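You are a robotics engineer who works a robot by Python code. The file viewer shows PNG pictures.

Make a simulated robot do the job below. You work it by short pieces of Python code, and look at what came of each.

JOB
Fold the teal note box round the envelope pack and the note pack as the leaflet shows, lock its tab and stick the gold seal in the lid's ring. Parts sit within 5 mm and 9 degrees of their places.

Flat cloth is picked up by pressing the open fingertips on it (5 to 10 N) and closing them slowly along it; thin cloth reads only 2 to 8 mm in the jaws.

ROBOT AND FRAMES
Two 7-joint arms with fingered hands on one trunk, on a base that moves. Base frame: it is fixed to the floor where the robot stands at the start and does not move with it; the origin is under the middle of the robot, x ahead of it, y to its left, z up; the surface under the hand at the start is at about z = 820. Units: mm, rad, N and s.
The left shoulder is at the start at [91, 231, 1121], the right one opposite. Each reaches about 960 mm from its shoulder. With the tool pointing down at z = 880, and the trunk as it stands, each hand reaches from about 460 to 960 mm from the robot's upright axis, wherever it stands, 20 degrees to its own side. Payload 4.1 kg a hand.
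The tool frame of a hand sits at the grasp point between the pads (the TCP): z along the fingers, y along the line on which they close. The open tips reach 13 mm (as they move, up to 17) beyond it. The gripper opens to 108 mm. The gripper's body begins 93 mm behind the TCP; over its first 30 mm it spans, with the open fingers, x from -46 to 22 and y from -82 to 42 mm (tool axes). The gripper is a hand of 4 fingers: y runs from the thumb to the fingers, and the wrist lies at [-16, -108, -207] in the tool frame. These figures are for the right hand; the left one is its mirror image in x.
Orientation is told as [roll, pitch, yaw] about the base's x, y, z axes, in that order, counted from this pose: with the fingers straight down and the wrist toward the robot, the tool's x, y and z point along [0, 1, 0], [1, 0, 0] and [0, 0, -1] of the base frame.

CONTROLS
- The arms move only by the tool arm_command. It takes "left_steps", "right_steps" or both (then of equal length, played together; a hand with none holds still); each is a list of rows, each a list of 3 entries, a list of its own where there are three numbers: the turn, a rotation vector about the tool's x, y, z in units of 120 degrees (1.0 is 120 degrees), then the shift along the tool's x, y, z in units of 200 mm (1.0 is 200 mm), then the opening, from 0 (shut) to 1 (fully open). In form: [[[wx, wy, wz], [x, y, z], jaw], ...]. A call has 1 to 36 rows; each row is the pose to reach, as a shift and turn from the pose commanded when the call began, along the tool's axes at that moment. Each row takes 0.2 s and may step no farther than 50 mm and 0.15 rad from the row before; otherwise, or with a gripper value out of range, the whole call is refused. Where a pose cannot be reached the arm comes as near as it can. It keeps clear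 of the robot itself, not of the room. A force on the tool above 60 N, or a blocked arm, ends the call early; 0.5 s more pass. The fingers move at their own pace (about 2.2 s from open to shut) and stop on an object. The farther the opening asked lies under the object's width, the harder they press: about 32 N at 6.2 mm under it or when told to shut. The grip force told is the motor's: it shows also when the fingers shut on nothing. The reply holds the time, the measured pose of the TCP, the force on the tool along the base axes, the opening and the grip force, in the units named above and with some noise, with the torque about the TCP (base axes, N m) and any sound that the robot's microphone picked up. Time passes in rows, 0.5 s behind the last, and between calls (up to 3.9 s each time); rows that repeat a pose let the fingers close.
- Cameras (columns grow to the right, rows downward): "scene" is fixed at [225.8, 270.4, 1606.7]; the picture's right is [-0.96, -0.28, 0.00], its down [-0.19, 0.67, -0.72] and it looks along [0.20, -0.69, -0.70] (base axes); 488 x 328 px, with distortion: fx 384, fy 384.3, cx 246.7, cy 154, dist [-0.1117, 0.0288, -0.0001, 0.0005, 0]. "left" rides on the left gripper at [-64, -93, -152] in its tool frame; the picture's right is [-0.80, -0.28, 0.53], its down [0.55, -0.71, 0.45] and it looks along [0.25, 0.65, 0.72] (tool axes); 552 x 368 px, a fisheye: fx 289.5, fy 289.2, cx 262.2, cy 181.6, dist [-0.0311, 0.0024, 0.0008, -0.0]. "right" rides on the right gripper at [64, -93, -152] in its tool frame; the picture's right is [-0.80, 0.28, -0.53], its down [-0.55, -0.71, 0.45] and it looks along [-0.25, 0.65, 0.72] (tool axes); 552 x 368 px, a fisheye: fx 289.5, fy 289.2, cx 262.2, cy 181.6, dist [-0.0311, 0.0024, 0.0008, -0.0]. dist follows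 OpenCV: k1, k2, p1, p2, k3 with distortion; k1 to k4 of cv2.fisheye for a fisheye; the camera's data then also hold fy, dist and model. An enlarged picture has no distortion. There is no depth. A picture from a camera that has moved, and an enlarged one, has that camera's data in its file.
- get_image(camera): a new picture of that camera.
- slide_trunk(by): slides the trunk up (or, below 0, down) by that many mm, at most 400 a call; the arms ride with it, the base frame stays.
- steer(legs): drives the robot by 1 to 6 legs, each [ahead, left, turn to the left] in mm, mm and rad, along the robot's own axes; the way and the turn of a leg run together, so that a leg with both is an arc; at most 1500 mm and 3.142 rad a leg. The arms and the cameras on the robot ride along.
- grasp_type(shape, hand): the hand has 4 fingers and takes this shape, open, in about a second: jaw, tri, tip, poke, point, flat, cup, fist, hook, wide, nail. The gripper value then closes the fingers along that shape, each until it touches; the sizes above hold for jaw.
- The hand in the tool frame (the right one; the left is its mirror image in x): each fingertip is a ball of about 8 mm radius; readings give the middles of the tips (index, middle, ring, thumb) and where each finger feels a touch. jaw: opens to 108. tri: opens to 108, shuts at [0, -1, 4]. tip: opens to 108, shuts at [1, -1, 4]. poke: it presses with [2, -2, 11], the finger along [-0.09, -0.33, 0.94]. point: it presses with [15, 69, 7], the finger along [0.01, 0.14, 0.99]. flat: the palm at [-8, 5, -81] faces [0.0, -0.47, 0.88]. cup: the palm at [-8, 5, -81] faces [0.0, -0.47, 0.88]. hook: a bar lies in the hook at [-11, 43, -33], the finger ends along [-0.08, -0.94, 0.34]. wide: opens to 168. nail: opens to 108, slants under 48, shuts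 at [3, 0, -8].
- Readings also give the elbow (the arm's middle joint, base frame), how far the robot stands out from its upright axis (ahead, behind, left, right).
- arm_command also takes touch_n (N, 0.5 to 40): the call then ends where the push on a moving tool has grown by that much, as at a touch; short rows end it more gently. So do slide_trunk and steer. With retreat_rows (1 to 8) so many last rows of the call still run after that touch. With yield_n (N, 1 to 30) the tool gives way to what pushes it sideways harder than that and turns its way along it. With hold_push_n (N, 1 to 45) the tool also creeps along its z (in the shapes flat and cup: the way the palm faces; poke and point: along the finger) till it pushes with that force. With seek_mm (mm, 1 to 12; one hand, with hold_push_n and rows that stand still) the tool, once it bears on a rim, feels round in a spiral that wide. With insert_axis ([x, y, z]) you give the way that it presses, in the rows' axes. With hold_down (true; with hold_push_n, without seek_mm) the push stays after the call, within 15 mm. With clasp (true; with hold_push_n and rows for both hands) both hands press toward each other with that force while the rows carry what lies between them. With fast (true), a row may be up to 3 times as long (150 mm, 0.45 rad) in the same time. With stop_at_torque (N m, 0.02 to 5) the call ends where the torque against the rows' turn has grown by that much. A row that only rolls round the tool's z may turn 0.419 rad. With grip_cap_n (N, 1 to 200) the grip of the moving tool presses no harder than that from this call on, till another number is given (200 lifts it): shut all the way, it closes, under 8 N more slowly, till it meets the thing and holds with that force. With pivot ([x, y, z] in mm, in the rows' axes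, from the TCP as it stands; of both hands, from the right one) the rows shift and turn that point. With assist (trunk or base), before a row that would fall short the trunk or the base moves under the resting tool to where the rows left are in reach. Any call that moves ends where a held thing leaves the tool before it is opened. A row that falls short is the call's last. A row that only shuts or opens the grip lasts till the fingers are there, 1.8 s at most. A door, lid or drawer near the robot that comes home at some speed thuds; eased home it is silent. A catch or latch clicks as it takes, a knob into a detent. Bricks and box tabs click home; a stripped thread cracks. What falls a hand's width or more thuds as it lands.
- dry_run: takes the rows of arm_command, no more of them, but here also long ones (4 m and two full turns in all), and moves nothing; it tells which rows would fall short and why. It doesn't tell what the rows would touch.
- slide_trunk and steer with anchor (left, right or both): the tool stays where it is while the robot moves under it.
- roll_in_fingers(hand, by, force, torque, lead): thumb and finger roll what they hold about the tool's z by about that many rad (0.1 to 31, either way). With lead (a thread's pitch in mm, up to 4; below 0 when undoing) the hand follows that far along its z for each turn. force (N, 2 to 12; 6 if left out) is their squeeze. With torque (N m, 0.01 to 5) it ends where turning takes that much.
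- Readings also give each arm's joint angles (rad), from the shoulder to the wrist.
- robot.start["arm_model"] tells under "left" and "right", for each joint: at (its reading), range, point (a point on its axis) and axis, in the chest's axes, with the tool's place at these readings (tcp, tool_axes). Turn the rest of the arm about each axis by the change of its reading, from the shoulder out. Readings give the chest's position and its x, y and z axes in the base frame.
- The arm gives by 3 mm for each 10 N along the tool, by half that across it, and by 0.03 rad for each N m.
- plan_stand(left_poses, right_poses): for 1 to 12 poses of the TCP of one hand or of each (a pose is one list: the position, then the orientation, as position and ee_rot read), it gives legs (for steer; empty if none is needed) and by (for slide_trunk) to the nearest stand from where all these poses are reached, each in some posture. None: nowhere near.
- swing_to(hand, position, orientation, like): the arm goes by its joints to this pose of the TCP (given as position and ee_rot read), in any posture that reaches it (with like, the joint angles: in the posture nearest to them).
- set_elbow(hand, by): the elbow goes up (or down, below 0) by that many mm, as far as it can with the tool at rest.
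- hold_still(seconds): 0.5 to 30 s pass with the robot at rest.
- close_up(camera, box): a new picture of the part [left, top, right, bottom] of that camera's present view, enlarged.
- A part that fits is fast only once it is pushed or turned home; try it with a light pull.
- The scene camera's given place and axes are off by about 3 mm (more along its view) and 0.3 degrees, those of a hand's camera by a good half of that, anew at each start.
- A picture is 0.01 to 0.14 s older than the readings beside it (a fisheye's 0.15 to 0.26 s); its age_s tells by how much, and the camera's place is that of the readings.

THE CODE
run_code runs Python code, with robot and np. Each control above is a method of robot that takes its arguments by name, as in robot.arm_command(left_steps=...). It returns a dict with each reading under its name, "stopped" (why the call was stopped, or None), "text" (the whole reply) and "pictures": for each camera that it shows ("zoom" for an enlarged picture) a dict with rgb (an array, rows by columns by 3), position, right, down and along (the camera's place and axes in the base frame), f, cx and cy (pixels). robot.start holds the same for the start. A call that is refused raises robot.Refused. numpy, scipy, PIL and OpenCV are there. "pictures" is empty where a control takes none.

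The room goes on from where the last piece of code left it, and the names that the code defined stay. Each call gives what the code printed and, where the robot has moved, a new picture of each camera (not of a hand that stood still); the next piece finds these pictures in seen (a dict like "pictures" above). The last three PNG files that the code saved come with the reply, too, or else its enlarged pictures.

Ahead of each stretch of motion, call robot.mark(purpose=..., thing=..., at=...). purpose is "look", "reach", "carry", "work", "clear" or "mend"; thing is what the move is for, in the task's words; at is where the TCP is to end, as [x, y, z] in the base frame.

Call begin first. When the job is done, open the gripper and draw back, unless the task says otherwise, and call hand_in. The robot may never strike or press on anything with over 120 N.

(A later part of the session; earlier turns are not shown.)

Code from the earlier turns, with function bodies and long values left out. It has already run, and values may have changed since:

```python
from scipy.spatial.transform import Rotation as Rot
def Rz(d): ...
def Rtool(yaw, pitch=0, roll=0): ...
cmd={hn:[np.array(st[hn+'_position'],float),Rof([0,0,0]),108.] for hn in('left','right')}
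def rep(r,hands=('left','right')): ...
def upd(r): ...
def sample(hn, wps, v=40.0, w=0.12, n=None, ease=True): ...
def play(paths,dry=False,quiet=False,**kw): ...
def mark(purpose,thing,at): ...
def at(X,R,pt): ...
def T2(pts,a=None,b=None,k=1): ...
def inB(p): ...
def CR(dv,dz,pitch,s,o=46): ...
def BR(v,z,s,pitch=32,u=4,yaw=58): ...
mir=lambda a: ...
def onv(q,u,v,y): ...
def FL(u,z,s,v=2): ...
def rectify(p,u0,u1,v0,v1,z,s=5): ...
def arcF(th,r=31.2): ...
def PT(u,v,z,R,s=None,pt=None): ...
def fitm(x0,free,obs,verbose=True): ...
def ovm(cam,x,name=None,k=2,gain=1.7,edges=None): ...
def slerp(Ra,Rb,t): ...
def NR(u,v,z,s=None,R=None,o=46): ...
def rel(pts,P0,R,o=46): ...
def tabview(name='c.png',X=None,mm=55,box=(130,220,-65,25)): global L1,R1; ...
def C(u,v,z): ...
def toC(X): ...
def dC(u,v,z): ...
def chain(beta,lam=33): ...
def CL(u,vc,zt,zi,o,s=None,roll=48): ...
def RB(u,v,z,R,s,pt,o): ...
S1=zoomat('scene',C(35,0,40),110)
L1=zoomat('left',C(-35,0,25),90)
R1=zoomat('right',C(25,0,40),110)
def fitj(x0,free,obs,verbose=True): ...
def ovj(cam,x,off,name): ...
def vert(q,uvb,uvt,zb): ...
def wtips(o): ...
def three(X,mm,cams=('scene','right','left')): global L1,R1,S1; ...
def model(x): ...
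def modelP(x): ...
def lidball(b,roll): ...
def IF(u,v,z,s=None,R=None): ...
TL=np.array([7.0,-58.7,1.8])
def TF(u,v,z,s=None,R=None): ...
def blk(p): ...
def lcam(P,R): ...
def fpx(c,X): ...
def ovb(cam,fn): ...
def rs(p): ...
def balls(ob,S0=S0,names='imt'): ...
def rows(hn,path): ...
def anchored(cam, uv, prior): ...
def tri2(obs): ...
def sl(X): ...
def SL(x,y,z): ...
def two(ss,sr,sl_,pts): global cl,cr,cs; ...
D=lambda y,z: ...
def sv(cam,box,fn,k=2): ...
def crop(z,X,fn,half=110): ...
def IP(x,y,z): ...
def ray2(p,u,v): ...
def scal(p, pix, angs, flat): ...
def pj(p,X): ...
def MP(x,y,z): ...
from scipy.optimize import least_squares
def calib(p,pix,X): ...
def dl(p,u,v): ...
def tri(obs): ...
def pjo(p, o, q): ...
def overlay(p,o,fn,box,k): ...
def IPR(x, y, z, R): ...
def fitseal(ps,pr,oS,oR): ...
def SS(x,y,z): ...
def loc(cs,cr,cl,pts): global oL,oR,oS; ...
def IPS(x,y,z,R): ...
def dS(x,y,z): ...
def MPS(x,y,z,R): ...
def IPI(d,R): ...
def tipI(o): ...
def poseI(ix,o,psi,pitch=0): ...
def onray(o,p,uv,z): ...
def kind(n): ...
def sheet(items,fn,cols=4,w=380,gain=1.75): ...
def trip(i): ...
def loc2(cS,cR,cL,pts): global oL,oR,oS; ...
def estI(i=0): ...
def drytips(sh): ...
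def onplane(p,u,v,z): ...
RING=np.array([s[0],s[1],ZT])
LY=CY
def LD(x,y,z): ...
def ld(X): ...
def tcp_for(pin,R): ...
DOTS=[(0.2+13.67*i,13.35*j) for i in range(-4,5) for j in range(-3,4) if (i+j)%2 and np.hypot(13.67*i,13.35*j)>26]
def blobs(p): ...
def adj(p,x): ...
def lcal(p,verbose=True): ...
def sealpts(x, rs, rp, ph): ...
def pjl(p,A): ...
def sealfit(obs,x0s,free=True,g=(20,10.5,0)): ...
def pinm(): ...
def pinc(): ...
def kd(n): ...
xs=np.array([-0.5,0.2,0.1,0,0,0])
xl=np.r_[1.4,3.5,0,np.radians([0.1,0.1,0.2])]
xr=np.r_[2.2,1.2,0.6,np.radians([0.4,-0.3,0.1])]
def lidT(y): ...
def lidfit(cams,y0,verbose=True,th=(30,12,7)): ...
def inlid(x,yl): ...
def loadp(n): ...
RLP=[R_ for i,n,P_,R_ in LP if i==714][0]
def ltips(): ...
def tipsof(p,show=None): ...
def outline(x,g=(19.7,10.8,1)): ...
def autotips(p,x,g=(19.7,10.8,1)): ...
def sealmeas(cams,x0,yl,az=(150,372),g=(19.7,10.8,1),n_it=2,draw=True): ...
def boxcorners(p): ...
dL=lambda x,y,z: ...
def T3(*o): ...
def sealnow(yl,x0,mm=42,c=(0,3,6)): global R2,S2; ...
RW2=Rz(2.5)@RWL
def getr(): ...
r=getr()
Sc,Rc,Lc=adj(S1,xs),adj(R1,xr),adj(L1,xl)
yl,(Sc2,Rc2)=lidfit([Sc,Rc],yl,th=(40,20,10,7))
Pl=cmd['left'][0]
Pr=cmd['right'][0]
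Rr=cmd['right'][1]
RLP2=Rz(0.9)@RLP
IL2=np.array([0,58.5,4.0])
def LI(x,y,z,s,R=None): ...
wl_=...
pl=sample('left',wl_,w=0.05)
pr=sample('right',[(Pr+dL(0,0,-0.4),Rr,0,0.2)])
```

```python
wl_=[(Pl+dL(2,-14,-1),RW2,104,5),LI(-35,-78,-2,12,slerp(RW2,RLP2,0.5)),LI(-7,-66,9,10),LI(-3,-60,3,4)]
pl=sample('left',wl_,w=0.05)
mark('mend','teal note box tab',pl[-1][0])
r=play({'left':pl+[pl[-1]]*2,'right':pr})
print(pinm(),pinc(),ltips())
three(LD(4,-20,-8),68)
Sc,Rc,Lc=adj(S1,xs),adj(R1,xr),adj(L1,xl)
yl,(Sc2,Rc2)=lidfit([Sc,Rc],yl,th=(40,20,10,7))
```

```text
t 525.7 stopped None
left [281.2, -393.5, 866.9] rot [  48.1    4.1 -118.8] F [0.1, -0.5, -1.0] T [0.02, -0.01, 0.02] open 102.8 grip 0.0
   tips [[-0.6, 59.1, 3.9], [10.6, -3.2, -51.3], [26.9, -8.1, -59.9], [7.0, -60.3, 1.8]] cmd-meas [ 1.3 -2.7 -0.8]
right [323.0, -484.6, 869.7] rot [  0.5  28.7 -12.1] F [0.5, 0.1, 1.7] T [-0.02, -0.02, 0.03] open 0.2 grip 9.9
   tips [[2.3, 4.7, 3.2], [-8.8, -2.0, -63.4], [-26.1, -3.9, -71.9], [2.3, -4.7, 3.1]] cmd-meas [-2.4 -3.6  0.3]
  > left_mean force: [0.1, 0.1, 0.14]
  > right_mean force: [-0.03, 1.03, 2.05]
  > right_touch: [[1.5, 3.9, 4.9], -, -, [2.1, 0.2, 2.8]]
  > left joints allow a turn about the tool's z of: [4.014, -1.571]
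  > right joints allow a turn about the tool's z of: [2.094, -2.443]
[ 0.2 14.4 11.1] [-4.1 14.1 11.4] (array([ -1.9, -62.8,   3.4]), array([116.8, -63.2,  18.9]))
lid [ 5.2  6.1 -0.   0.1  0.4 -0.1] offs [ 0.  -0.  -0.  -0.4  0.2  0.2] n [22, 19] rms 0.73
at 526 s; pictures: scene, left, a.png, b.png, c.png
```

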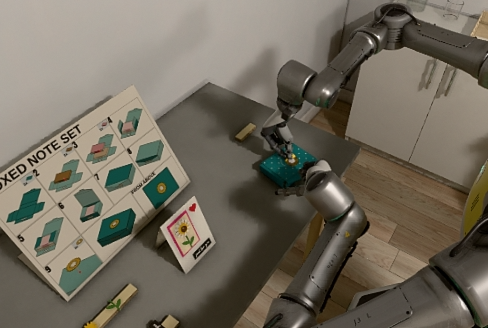

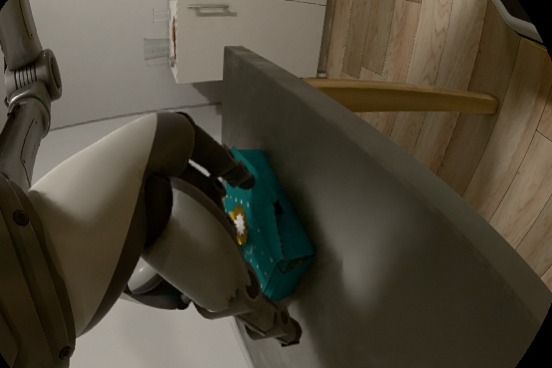

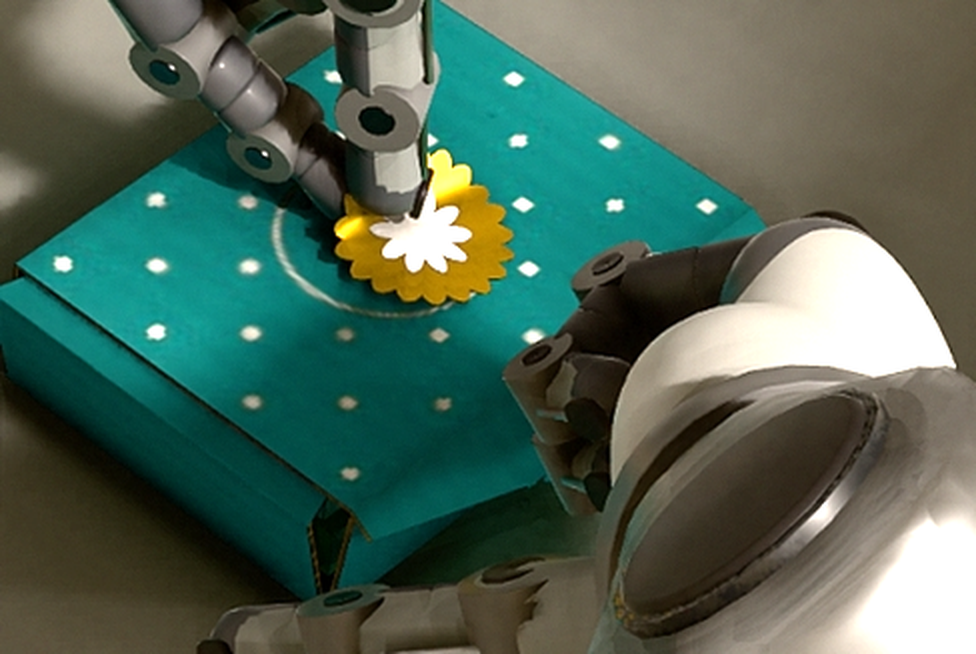

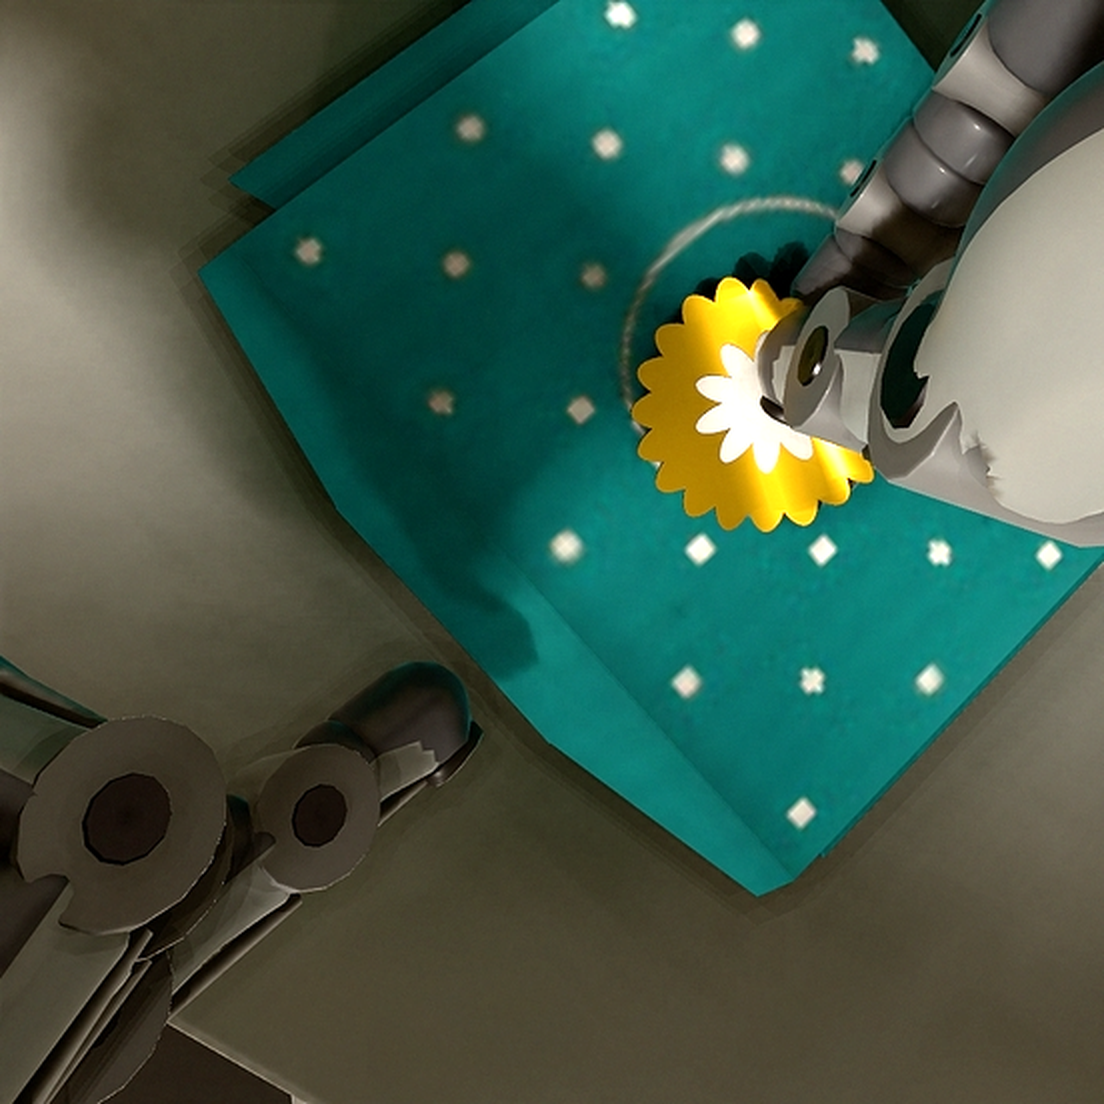

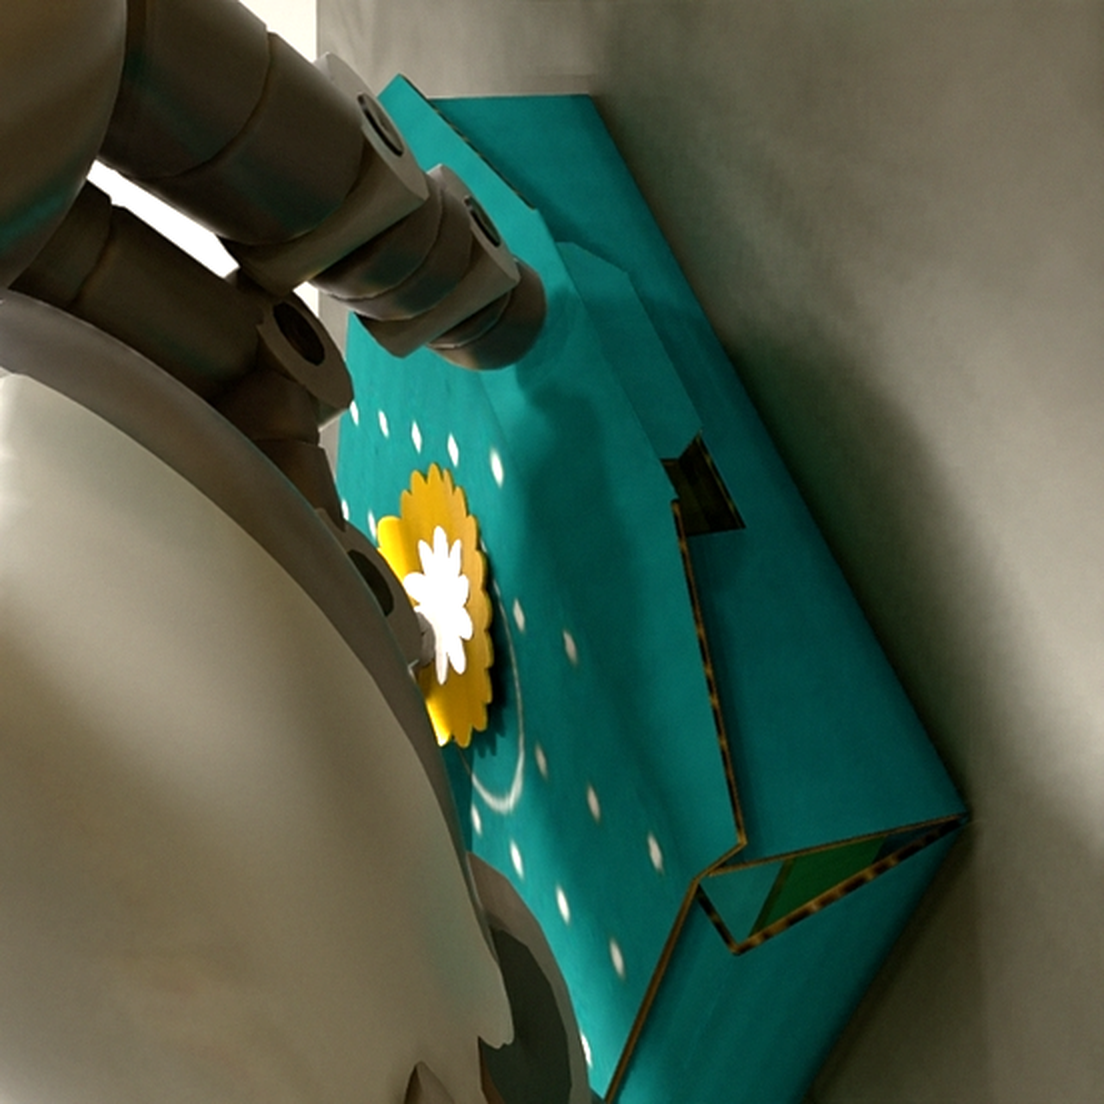

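```python
def camon(p,yl):
    Xd=np.array([[x,y,0] for x,y in DOTS]); X=lidT(yl)(Xd); Bk=blobs(p); x=np.zeros(6); U=pjl(p,X); best=None
    for b in Bk:
        for u in U:
            s_=b-u
            if np.linalg.norm(s_)<50:
                d=np.linalg.norm(Bk[:,None]-(U+s_)[None],axis=2).min(1); sc=np.minimum(d,15).sum()+0.05*np.linalg.norm(s_)
                if best is None or sc<best[0]: best=(sc,s_)
    U=U+best[1]
    for th in (15,8,6):
        d=np.linalg.norm(Bk[:,None]-U[None],axis=2); ok=d.min(1)<th; j=d.argmin(1)[ok]
        s_=least_squares(lambda x:np.r_[(pjl(adj(p,x),X[j])-Bk[ok]).ravel()/1.5,x[:3]/3,x[3:]/0.006],x,x_scale=[1,1,1,.003,.003,.003]); x=s_.x; U=pjl(adj(p,x),X)
    print('cam n',ok.sum(),'x',np.round(x[:3],1),np.round(np.degrees(x[3:]),2),'rms',np.sqrt(np.mean(s_.fun[:-6]**2)).round(2)*1.5); return adj(p,x)
Lc2=camon(Lc,yl)
print('index',T3((Rc2,(420,712)),(Lc2,(492,318))))
print('lipCL',T3((Rc2,(333,508)),(Lc2,(676,500))),'lipCR',T3((Rc2,(552,746)),(Lc2,(538,208))),'lipL',T3((Rc2,(199,272)),(Lc2,(742,845))),'lidL',T3((Rc2,(232,243)),(Lc2,(695,880))),'wallLF',T3((Rc2,(229,180)),(Lc2,(735,952))))
def onx_(p,uv,x):
    o,d=ray2(p,*uv); o2=ld(o); d2=ld(o+d)-o2; return np.round(o2+d2*(x-o2[0])/d2[0],1)
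for nm,uv,x in (('tabL',(700,434),13),('tabR',(627,272),-13),('slotTL',(688,534),19.8),('slotBL',(745,529),19.8),('baseFL',(968,817),62.2),('frontL',(712,872),62.2),('baseFR',(590,95),-62.2)): print(nm,onx_(Lc2,uv,x+5.2))
xsl,yl2=sealnow(yl,[1,1,4,0.25,-0.1,0])
```

```text
cam n 14 x [ 0.4 -2.5 -0.3] [ 0.1  0.  -0. ] rms 0.34500000000000003
index (array([  3.2, -60.6,   3.8]), np.float64(0.4))
lipCL (array([ 29.7, -54.9, -10.2]), np.float64(0.1)) lipCR (array([-18.7, -54.6, -10.6]), np.float64(0.3)) lipL (array([ 67.3, -46.4,  -4. ]), np.float64(0.2)) lidL (array([ 67.3, -40.4,   0.1]), np.float64(0.1)) wallLF (array([ 74.3, -35.9,  -2.6]), np.float64(0.2))
tabL [ 18.2 -50.1 -19.1]
tabR [ -7.8 -51.5 -19.5]
slotTL [ 25.  -39.7 -16.8]
slotBL [ 25.  -38.1 -24.9]
baseFL [ 67.4 -36.6 -34.5]
frontL [ 67.4 -41.6  -1.6]
baseFR [-57.  -36.4 -35.4]
lid [ 5.1  6.1 -0.3  0.1  0.5 -0. ] offs [ 0.  -0.  -0.  -0.4  0.2  0.1] n [21, 13] rms 1.18
n [(12, 6), (12, 6)] rms 3.04 centre [2.1 0.1 3.4] in lid: centre,tilt,az,spin (array([-3. , -6. ,  3.3]), np.float64(9.0), 82, np.float64(0.9))
hub to pinch [-2.  14.2  7.8] 16.3
at 526 s; pictures: d.png
```

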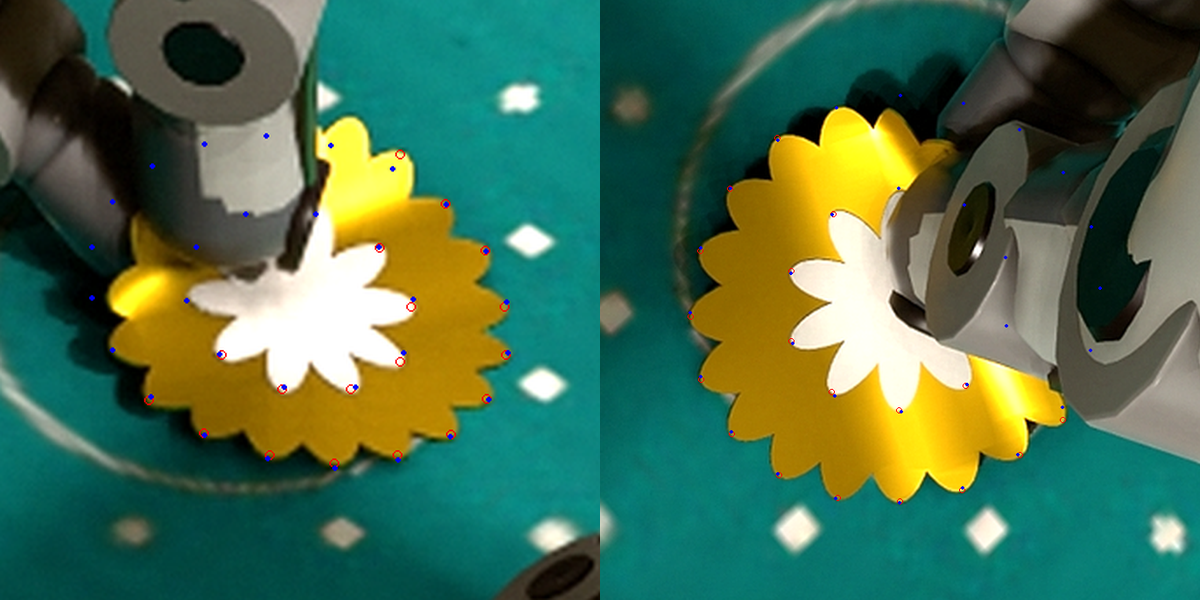

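```python
wl_=[LI(-3,-57,-3,2.5),LI(-3,-55.2,-8,2),LI(-3,-52,-11.5,1.5),LI(-3,-47,-13.3,1.0)]
pl=sample('left',wl_,w=0.05)
mark('mend','teal note box tab',pl[-1][0])
r=play({'left':pl+[pl[-1]]*2}); rep(r,('right',))
print(pinm(),pinc(),ltips())
three(LD(4,-20,-8),68)
Sc,Rc,Lc=adj(S1,xs),adj(R1,xr),adj(L1,xl)
yl,(Sc2,Rc2)=lidfit([Sc,Rc],yl,th=(40,20,10,7))
```

```text
t 529.8 stopped None
left [292.9, -401.5, 849.7] rot [  48.1    4.1 -119.1] F [-1.1, 1.3, 0.7] T [0.0, 0.06, -0.14] open 99.6 grip 0.0
   tips [[0.1, 59.9, 3.8], [10.6, -3.2, -51.3], [26.9, -8.1, -59.9], [7.0, -60.3, 1.8]] cmd-meas [ 0.8 -1.4  0.1]
  > left_mean force: [-1.49, 1.3, 0.21]
  > left_touch: [[5.6, 65.4, 7.9], -, -, -]
  > right_mean force: [0.84, -0.47, 1.89]
  > right_touch: [[2.0, 3.5, 7.2], -, -, [0.6, 0.5, 3.6]]
  > left joints allow a turn about the tool's z of: [4.014, -1.571]
t 529.8 stopped None
right [323.1, -484.9, 869.9] rot [  0.5  28.6 -12.1] F [0.6, -0.3, 2.9] T [-0.02, -0.01, 0.01] open 0.0 grip 7.8
   tips [[1.9, 7.3, 3.7], [-8.8, -2.0, -63.4], [-26.9, -4.8, -70.2], [1.0, -6.4, 2.8]] cmd-meas [-2.5 -3.3  0.1]
  > left_mean force: [-1.49, 1.3, 0.21]
  > left_touch: [[5.6, 65.4, 7.9], -, -, -]
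  > right_mean force: [0.84, -0.47, 1.89]
  > right_touch: [[2.0, 3.5, 7.2], -, -, [0.6, 0.5, 3.6]]
  > left joints allow a turn about the tool's z of: [4.014, -1.571]
[-0.  14.6 11.3] [-4.1 14.1 11.4] (array([ -3.7, -48.6, -13.3]), array([115.8, -48.7,   1.7]))
lid [ 5.3  7.6 -0.1 -0.1 -0.  -0. ] offs [ 0.   0.   0.  -0.2 -0.  -0. ] n [23, 19] rms 0.93
at 530 s; pictures: scene, left, a.png, b.png, c.png
```

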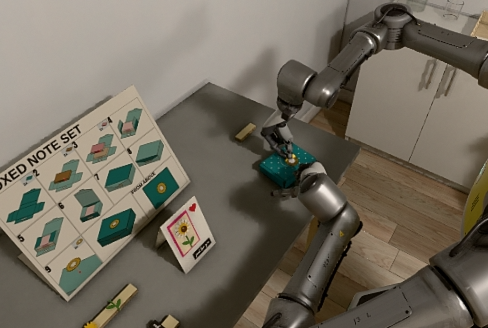

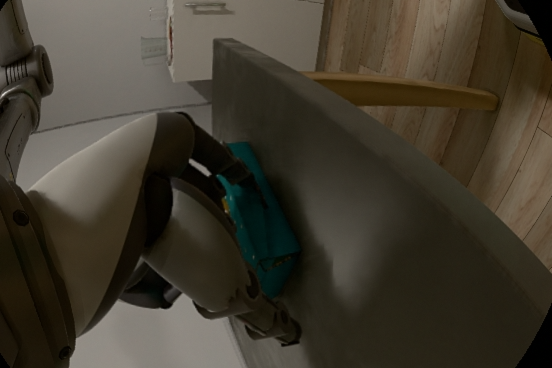

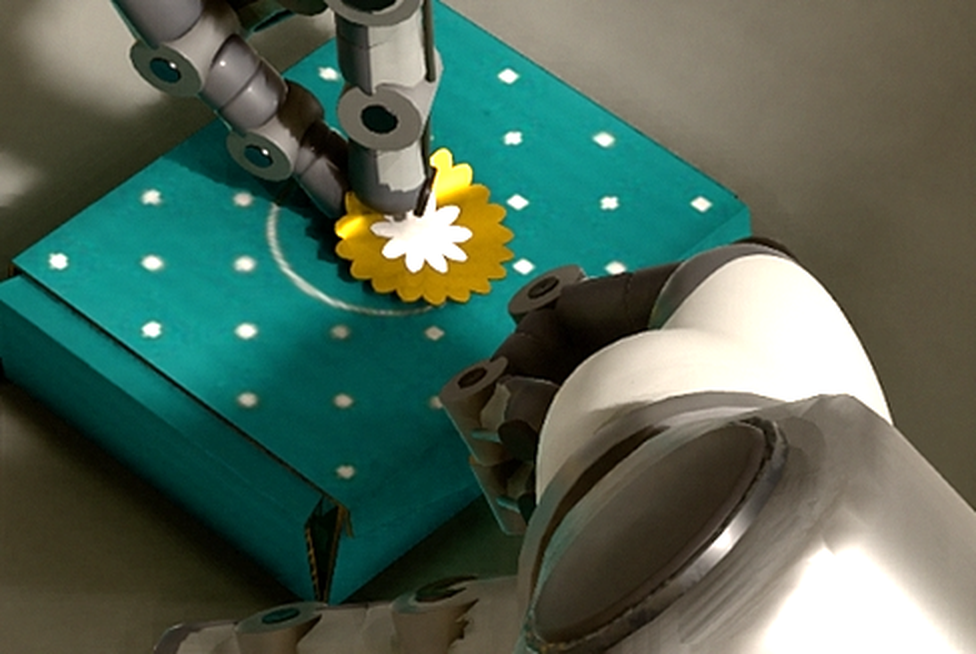

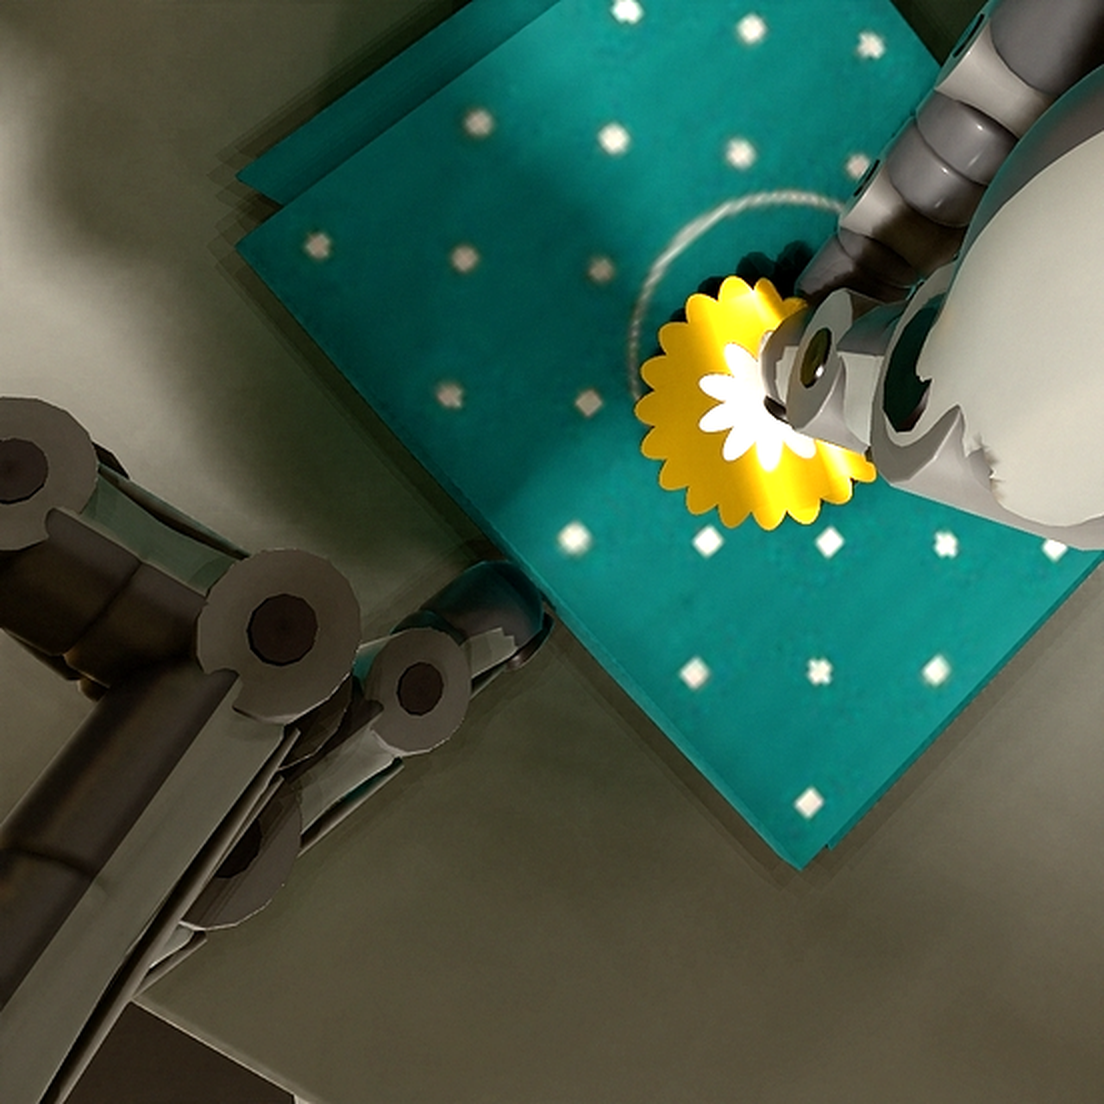

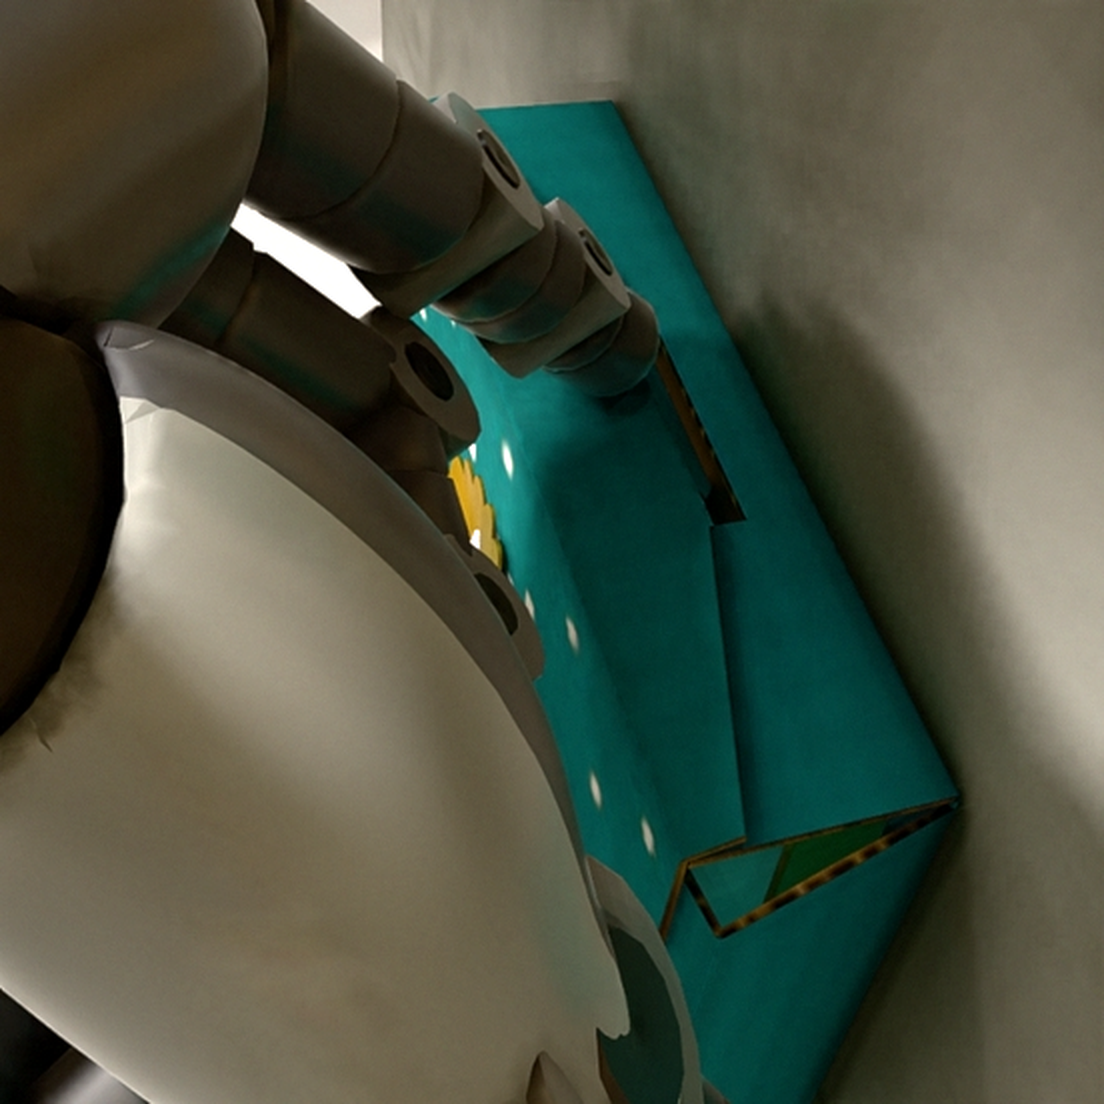

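```python
pl=sample('left',[LI(-2.5,-44,-13.8,0.7)],w=0.05)
mark('mend','teal note box tab',pl[-1][0])
r=play({'left':pl+[pl[-1]]*2}); rep(r,('right',))
print(pinm(),pinc(),ltips())
three(LD(4,-20,-8),68)
Sc,Rc,Lc=adj(S1,xs),adj(R1,xr),adj(L1,xl)
yl,(Sc2,Rc2)=lidfit([Sc,Rc],yl,th=(40,20,10,7))
```

```text
t 531.7 stopped None
left [294.7, -403.2, 849.9] rot [  48.1    4.1 -119.1] F [-2.3, 0.6, 0.3] T [-0.02, 0.0, -0.13] open 98.9 grip 0.0
   tips [[-0.4, 50.7, 5.9], [10.6, -3.2, -51.3], [26.9, -8.1, -59.9], [7.0, -60.3, 1.8]] cmd-meas [ 1.9 -0.8 -0.6]
  > left_mean force: [-2.09, 0.57, 0.59]
  > left_touch: [[5.0, 55.4, 10.6], -, -, -]
  > right_mean force: [0.57, -0.14, 2.44]
  > right_touch: [[3.3, 3.3, 6.2], -, -, [1.0, -0.5, 2.2]]
  > left joints allow a turn about the tool's z of: [4.014, -1.571]
t 531.7 stopped None
right [322.4, -484.0, 870.8] rot [  0.3  28.6 -12.3] F [0.3, -0.7, 1.3] T [0.01, -0.01, 0.0] open 0.9 grip 6.2
   tips [[2.1, 5.8, 3.6], [-8.8, -2.0, -63.4], [-27.4, -3.9, -71.1], [1.7, -5.6, 2.9]] cmd-meas [-1.8 -4.2 -0.8]
  > left_mean force: [-2.09, 0.57, 0.59]
  > left_touch: [[5.0, 55.4, 10.6], -, -, -]
  > right_mean force: [0.57, -0.14, 2.44]
  > right_touch: [[3.3, 3.3, 6.2], -, -, [1.0, -0.5, 2.2]]
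  > left joints allow a turn about the tool's z of: [4.014, -1.571]
[ 0.4 13.5 12.2] [-4.1 14.1 11.4] (array([  5.1, -45.2, -14.2]), array([115.3, -46.3,   1.9]))
lid [ 5.9 14.2  0.1  2.   0.1 -0.1] offs [ 0.  -0.  -0.  -0.1  0.2  0.4] n [21, 14] rms 0.66
at 532 s; pictures: scene, a.png, b.png, c.png
```

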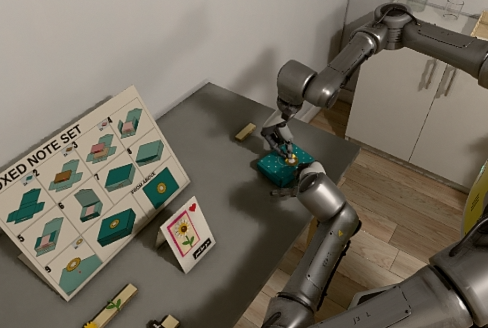

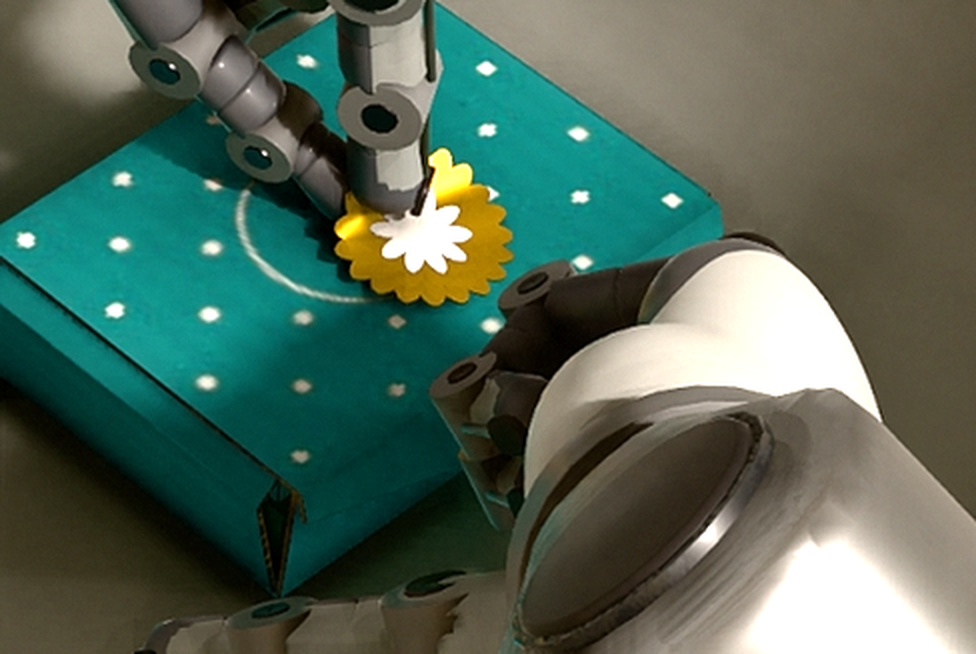

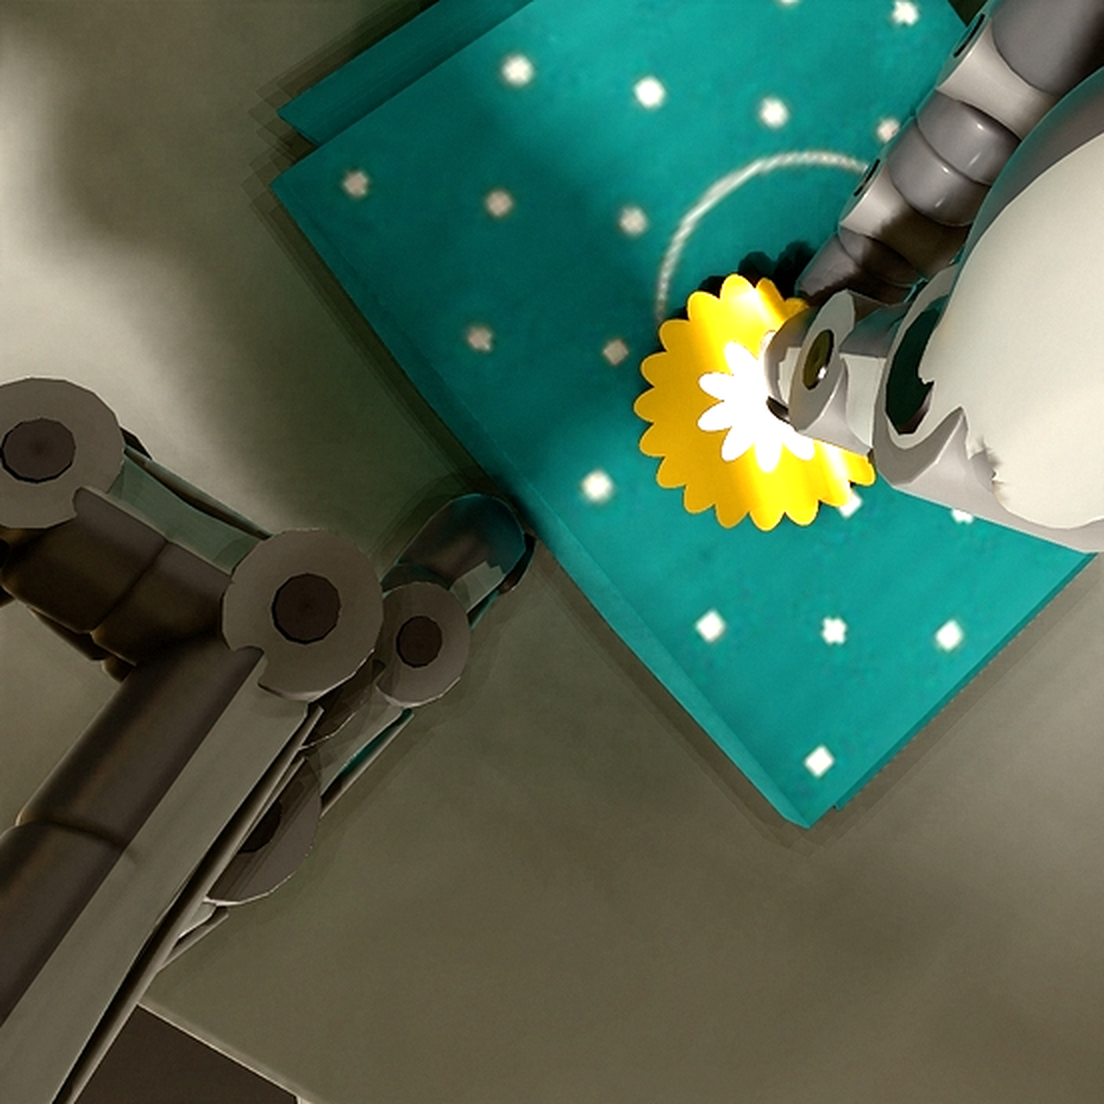

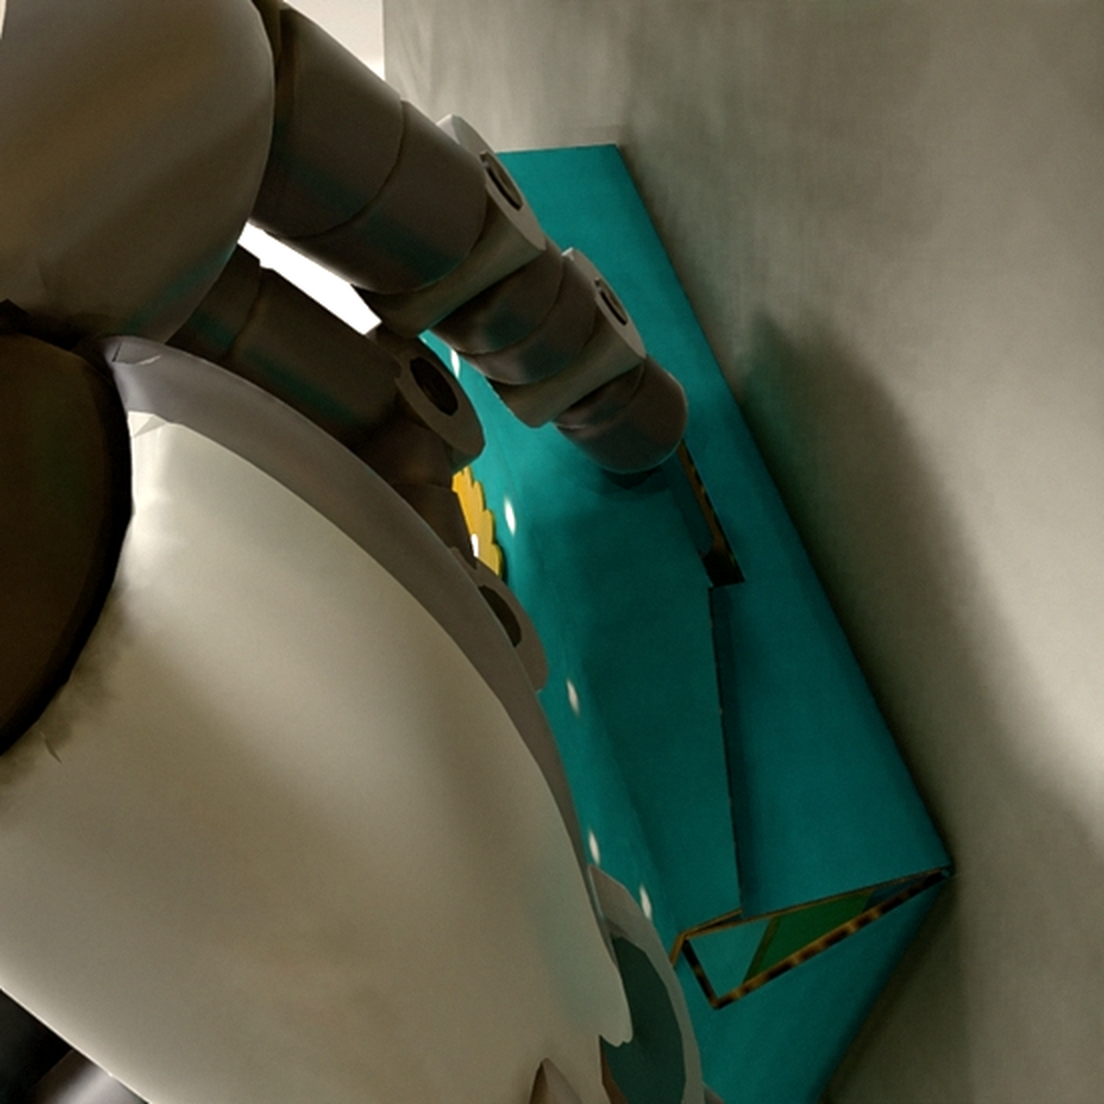

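```python
def reanchor(yl):
    global RING,LY
    c=lidT(yl)([0,0,0]); RING=LD(c[0],c[1],0); LY=LY-yl[3]; print('RING',RING,'LY',LY)
RING0,LY0=RING.copy(),LY
reanchor(yl); yl=np.zeros(6)
RQ=Rtool(LY+15,0,-42)
if ld(RING+RQ[:,2])[0]>0: RQ=Rtool(LY+15,0,42)
print('z',ld(RING+RQ[:,2]).round(2),'x',ld(RING+RQ[:,0]).round(2),'y',ld(RING+RQ[:,1]).round(2))
I8=np.array([0,61,3.]); T8=np.array([7,-61.5,1.5]); OFL=np.array([5,2,0.4])
def LT(x,y,z,s,R=None,o=108):
    R=RQ if R is None else R; return (at(LD(*(np.array([x,y,z])-OFL)),R,T8),R,o,s)
print('final I',ld(LT(20,-60,-11,1)[0]+RQ@I8)+OFL)
Pl,Rl=cmd['left'][:2]
print(np.degrees(Rot.from_matrix(Rl.T@RQ).magnitude()), ld(Pl))
wl_=[(Pl+dL(2,-13,8),Rl,104,5),(LD(80,-62,26),slerp(Rl,RQ,0.25),106,14),(LD(85,-25,38),slerp(Rl,RQ,0.7),108,14),LT(48,-61,24,10),LT(33,-61,13,5)]
pl=sample('left',wl_,w=0.11); print(len(pl))
for q in pl[::2]: print('I',np.round(ld(q[0]+q[1]@I8)+OFL),'T',np.round(ld(q[0]+q[1]@T8)+OFL),'ring',np.round(ld(q[0]+q[1]@[27,20,-55])+OFL),'cam',np.round(ld(q[0]+q[1]@[-64,-93,-152])),'wrist',np.round(ld(q[0]+q[1]@[16,-108,-207])))
print('right cam',ld(Rc2['position']),'pinch',pinm())
play({'left':pl+[LT(20,-60,-11,1)[:3]]},dry=True)
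```

```text
RING [ 326.2 -477.4  856.3] LY -32.70544523404436
z [-0.7  0.2 -0.7] x [ 0.7 -0.2 -0.7] y [0.3 1.  0. ]
final I [45.7 59.9 -7.4]
129.29335650064138 [ 45.8 -64.6  -7. ]
31
I [-10. -61. -12.] T [111. -65.   3.] ring [ 25. -88.  50.] cam [ 124. -230.   54.] wrist [ 133. -218.  152.]
I [-10. -67.  -8.] T [112. -71.   7.] ring [ 25. -95.  54.] cam [ 125. -237.   58.] wrist [ 134. -225.  155.]
I [ -5. -68.  -0.] T [117. -76.  10.] ring [ 31. -95.  61.] cam [ 125. -241.   65.] wrist [ 138. -227.  161.]
I [  7. -58.  15.] T [128. -80.  12.] ring [ 48. -84.  73.] cam [ 125. -240.   78.] wrist [ 152. -221.  171.]
I [ 24. -42.  30.] T [139. -80.  15.] ring [ 68. -70.  86.] cam [ 127. -234.   95.] wrist [ 168. -211.  181.]
I [ 36. -26.  41.] T [142. -80.  14.] ring [ 84. -55.  92.] cam [ 123. -225.  109.] wrist [ 178. -200.  187.]
I [46. -9. 49.] T [140. -80.  13.] ring [ 98. -40.  96.] cam [ 117. -212.  124.] wrist [ 186. -190.  190.]
I [57.  8. 54.] T [134. -79.  13.] ring [111. -26.  96.] cam [ 111. -196.  139.] wrist [ 192. -179.  192.]
I [67. 23. 56.] T [124. -78.  15.] ring [121. -14.  93.] cam [ 106. -180.  154.] wrist [ 195. -170.  192.]
I [75. 34. 54.] T [111. -78.  17.] ring [129.  -8.  88.] cam [ 101. -164.  166.] wrist [ 196. -164.  191.]
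I [78. 43. 49.] T [ 93. -75.  19.] ring [130.  -3.  79.] cam [  95. -147.  175.] wrist [ 192. -158.  187.]
I [76. 51. 41.] T [ 73. -70.  21.] ring [126.   2.  68.] cam [  88. -129.  181.] wrist [ 183. -152.  181.]
I [74. 58. 32.] T [ 55. -63.  23.] ring [122.   4.  57.] cam [  83. -113.  184.] wrist [ 175. -147.  175.]
I [71. 60. 26.] T [ 45. -60.  22.] ring [117.   5.  51.] cam [  80. -105.  183.] wrist [ 169. -144.  171.]
I [64. 60. 21.] T [ 39. -59.  18.] ring [111.   6.  46.] cam [  74. -105.  179.] wrist [ 163. -144.  166.]
I [59. 59. 17.] T [ 33. -61.  13.] ring [105.   4.  42.] cam [  68. -106.  174.] wrist [ 157. -146.  162.]
right cam [ 50.3 -29.1 193.8] pinch [-7.2 -0.4 12.2]
every row is in reach
left fingertips at the last pose, as now bent (base frame): [[385.0, -471.0, 846.0], [347.0, -411.0, 882.0], [349.0, -392.0, 877.0], [282.0, -430.0, 844.0]]
at 532 s; pictures: scene
```

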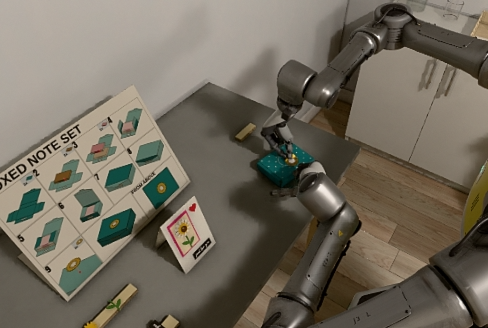

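```python
sg=1 if np.allclose(RQ,Rtool(LY+15,0,42)) else -1
RQ=Rtool(LY+15,0,46*sg)
wl_=[(Pl+dL(2,-13,8),Rl,104,5),(LD(80,-62,26),slerp(Rl,RQ,0.25),106,14),(LD(85,-25,38),slerp(Rl,RQ,0.7),108,14),LT(48,-61,24,10),LT(33,-61,13,5)]
pl=sample('left',wl_,w=0.115); print(len(pl))
mark('mend','teal note box tab',pl[-1][0])
r=play({'left':pl+[pl[-1]]*2}); rep(r,('right',))
print(pinm(),pinc(),ltips())
three(LD(15,0,-5),75)
Sc,Rc,Lc=adj(S1,xs),adj(R1,xr),adj(L1,xl)
```

```text
30
t 538.6 stopped None
left [345.5, -442.6, 874.5] rot [-45.7  -0.2 -17.5] F [0.0, -0.6, -0.4] T [-0.01, -0.01, -0.03] open 103.5 grip 0.1
   tips [[0.6, 55.7, 4.5], [10.6, -3.2, -51.3], [26.9, -8.1, -59.9], [7.7, -61.3, 2.1]] cmd-meas [0.2 0.5 0.5]
  > left_mean force: [-0.27, 0.04, -0.09]
  > right_mean force: [-0.02, 0.49, 2.12]
  > right_touch: [[1.9, 2.8, 5.0], -, -, [2.4, -0.7, 2.9]]
  > left joints allow a turn about the tool's z of: [0.873, -1.396]
t 538.6 stopped None
right [322.5, -484.0, 870.7] rot [  0.5  28.6 -12.1] F [-0.4, 0.8, 2.0] T [0.03, 0.01, -0.01] open 1.9 grip 8.6
   tips [[2.1, 5.8, 3.6], [-9.0, -3.4, -63.0], [-27.2, -5.3, -70.5], [1.2, -5.4, 2.3]] cmd-meas [-1.9 -4.2 -0.7]
  > left_mean force: [-0.27, 0.04, -0.09]
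  > right_mean force: [-0.02, 0.49, 2.12]
  > right_touch: [[1.9, 2.8, 5.0], -, -, [2.4, -0.7, 2.9]]
  > left joints allow a turn about the tool's z of: [0.873, -1.396]
[-7.1 -0.4 12.1] [-11.7   0.3  11.4] (array([51.6, 52. , 14.8]), array([ 27.4, -62.7,  11. ]))
at 539 s; pictures: scene, left, a.png, b.png, c.png
```

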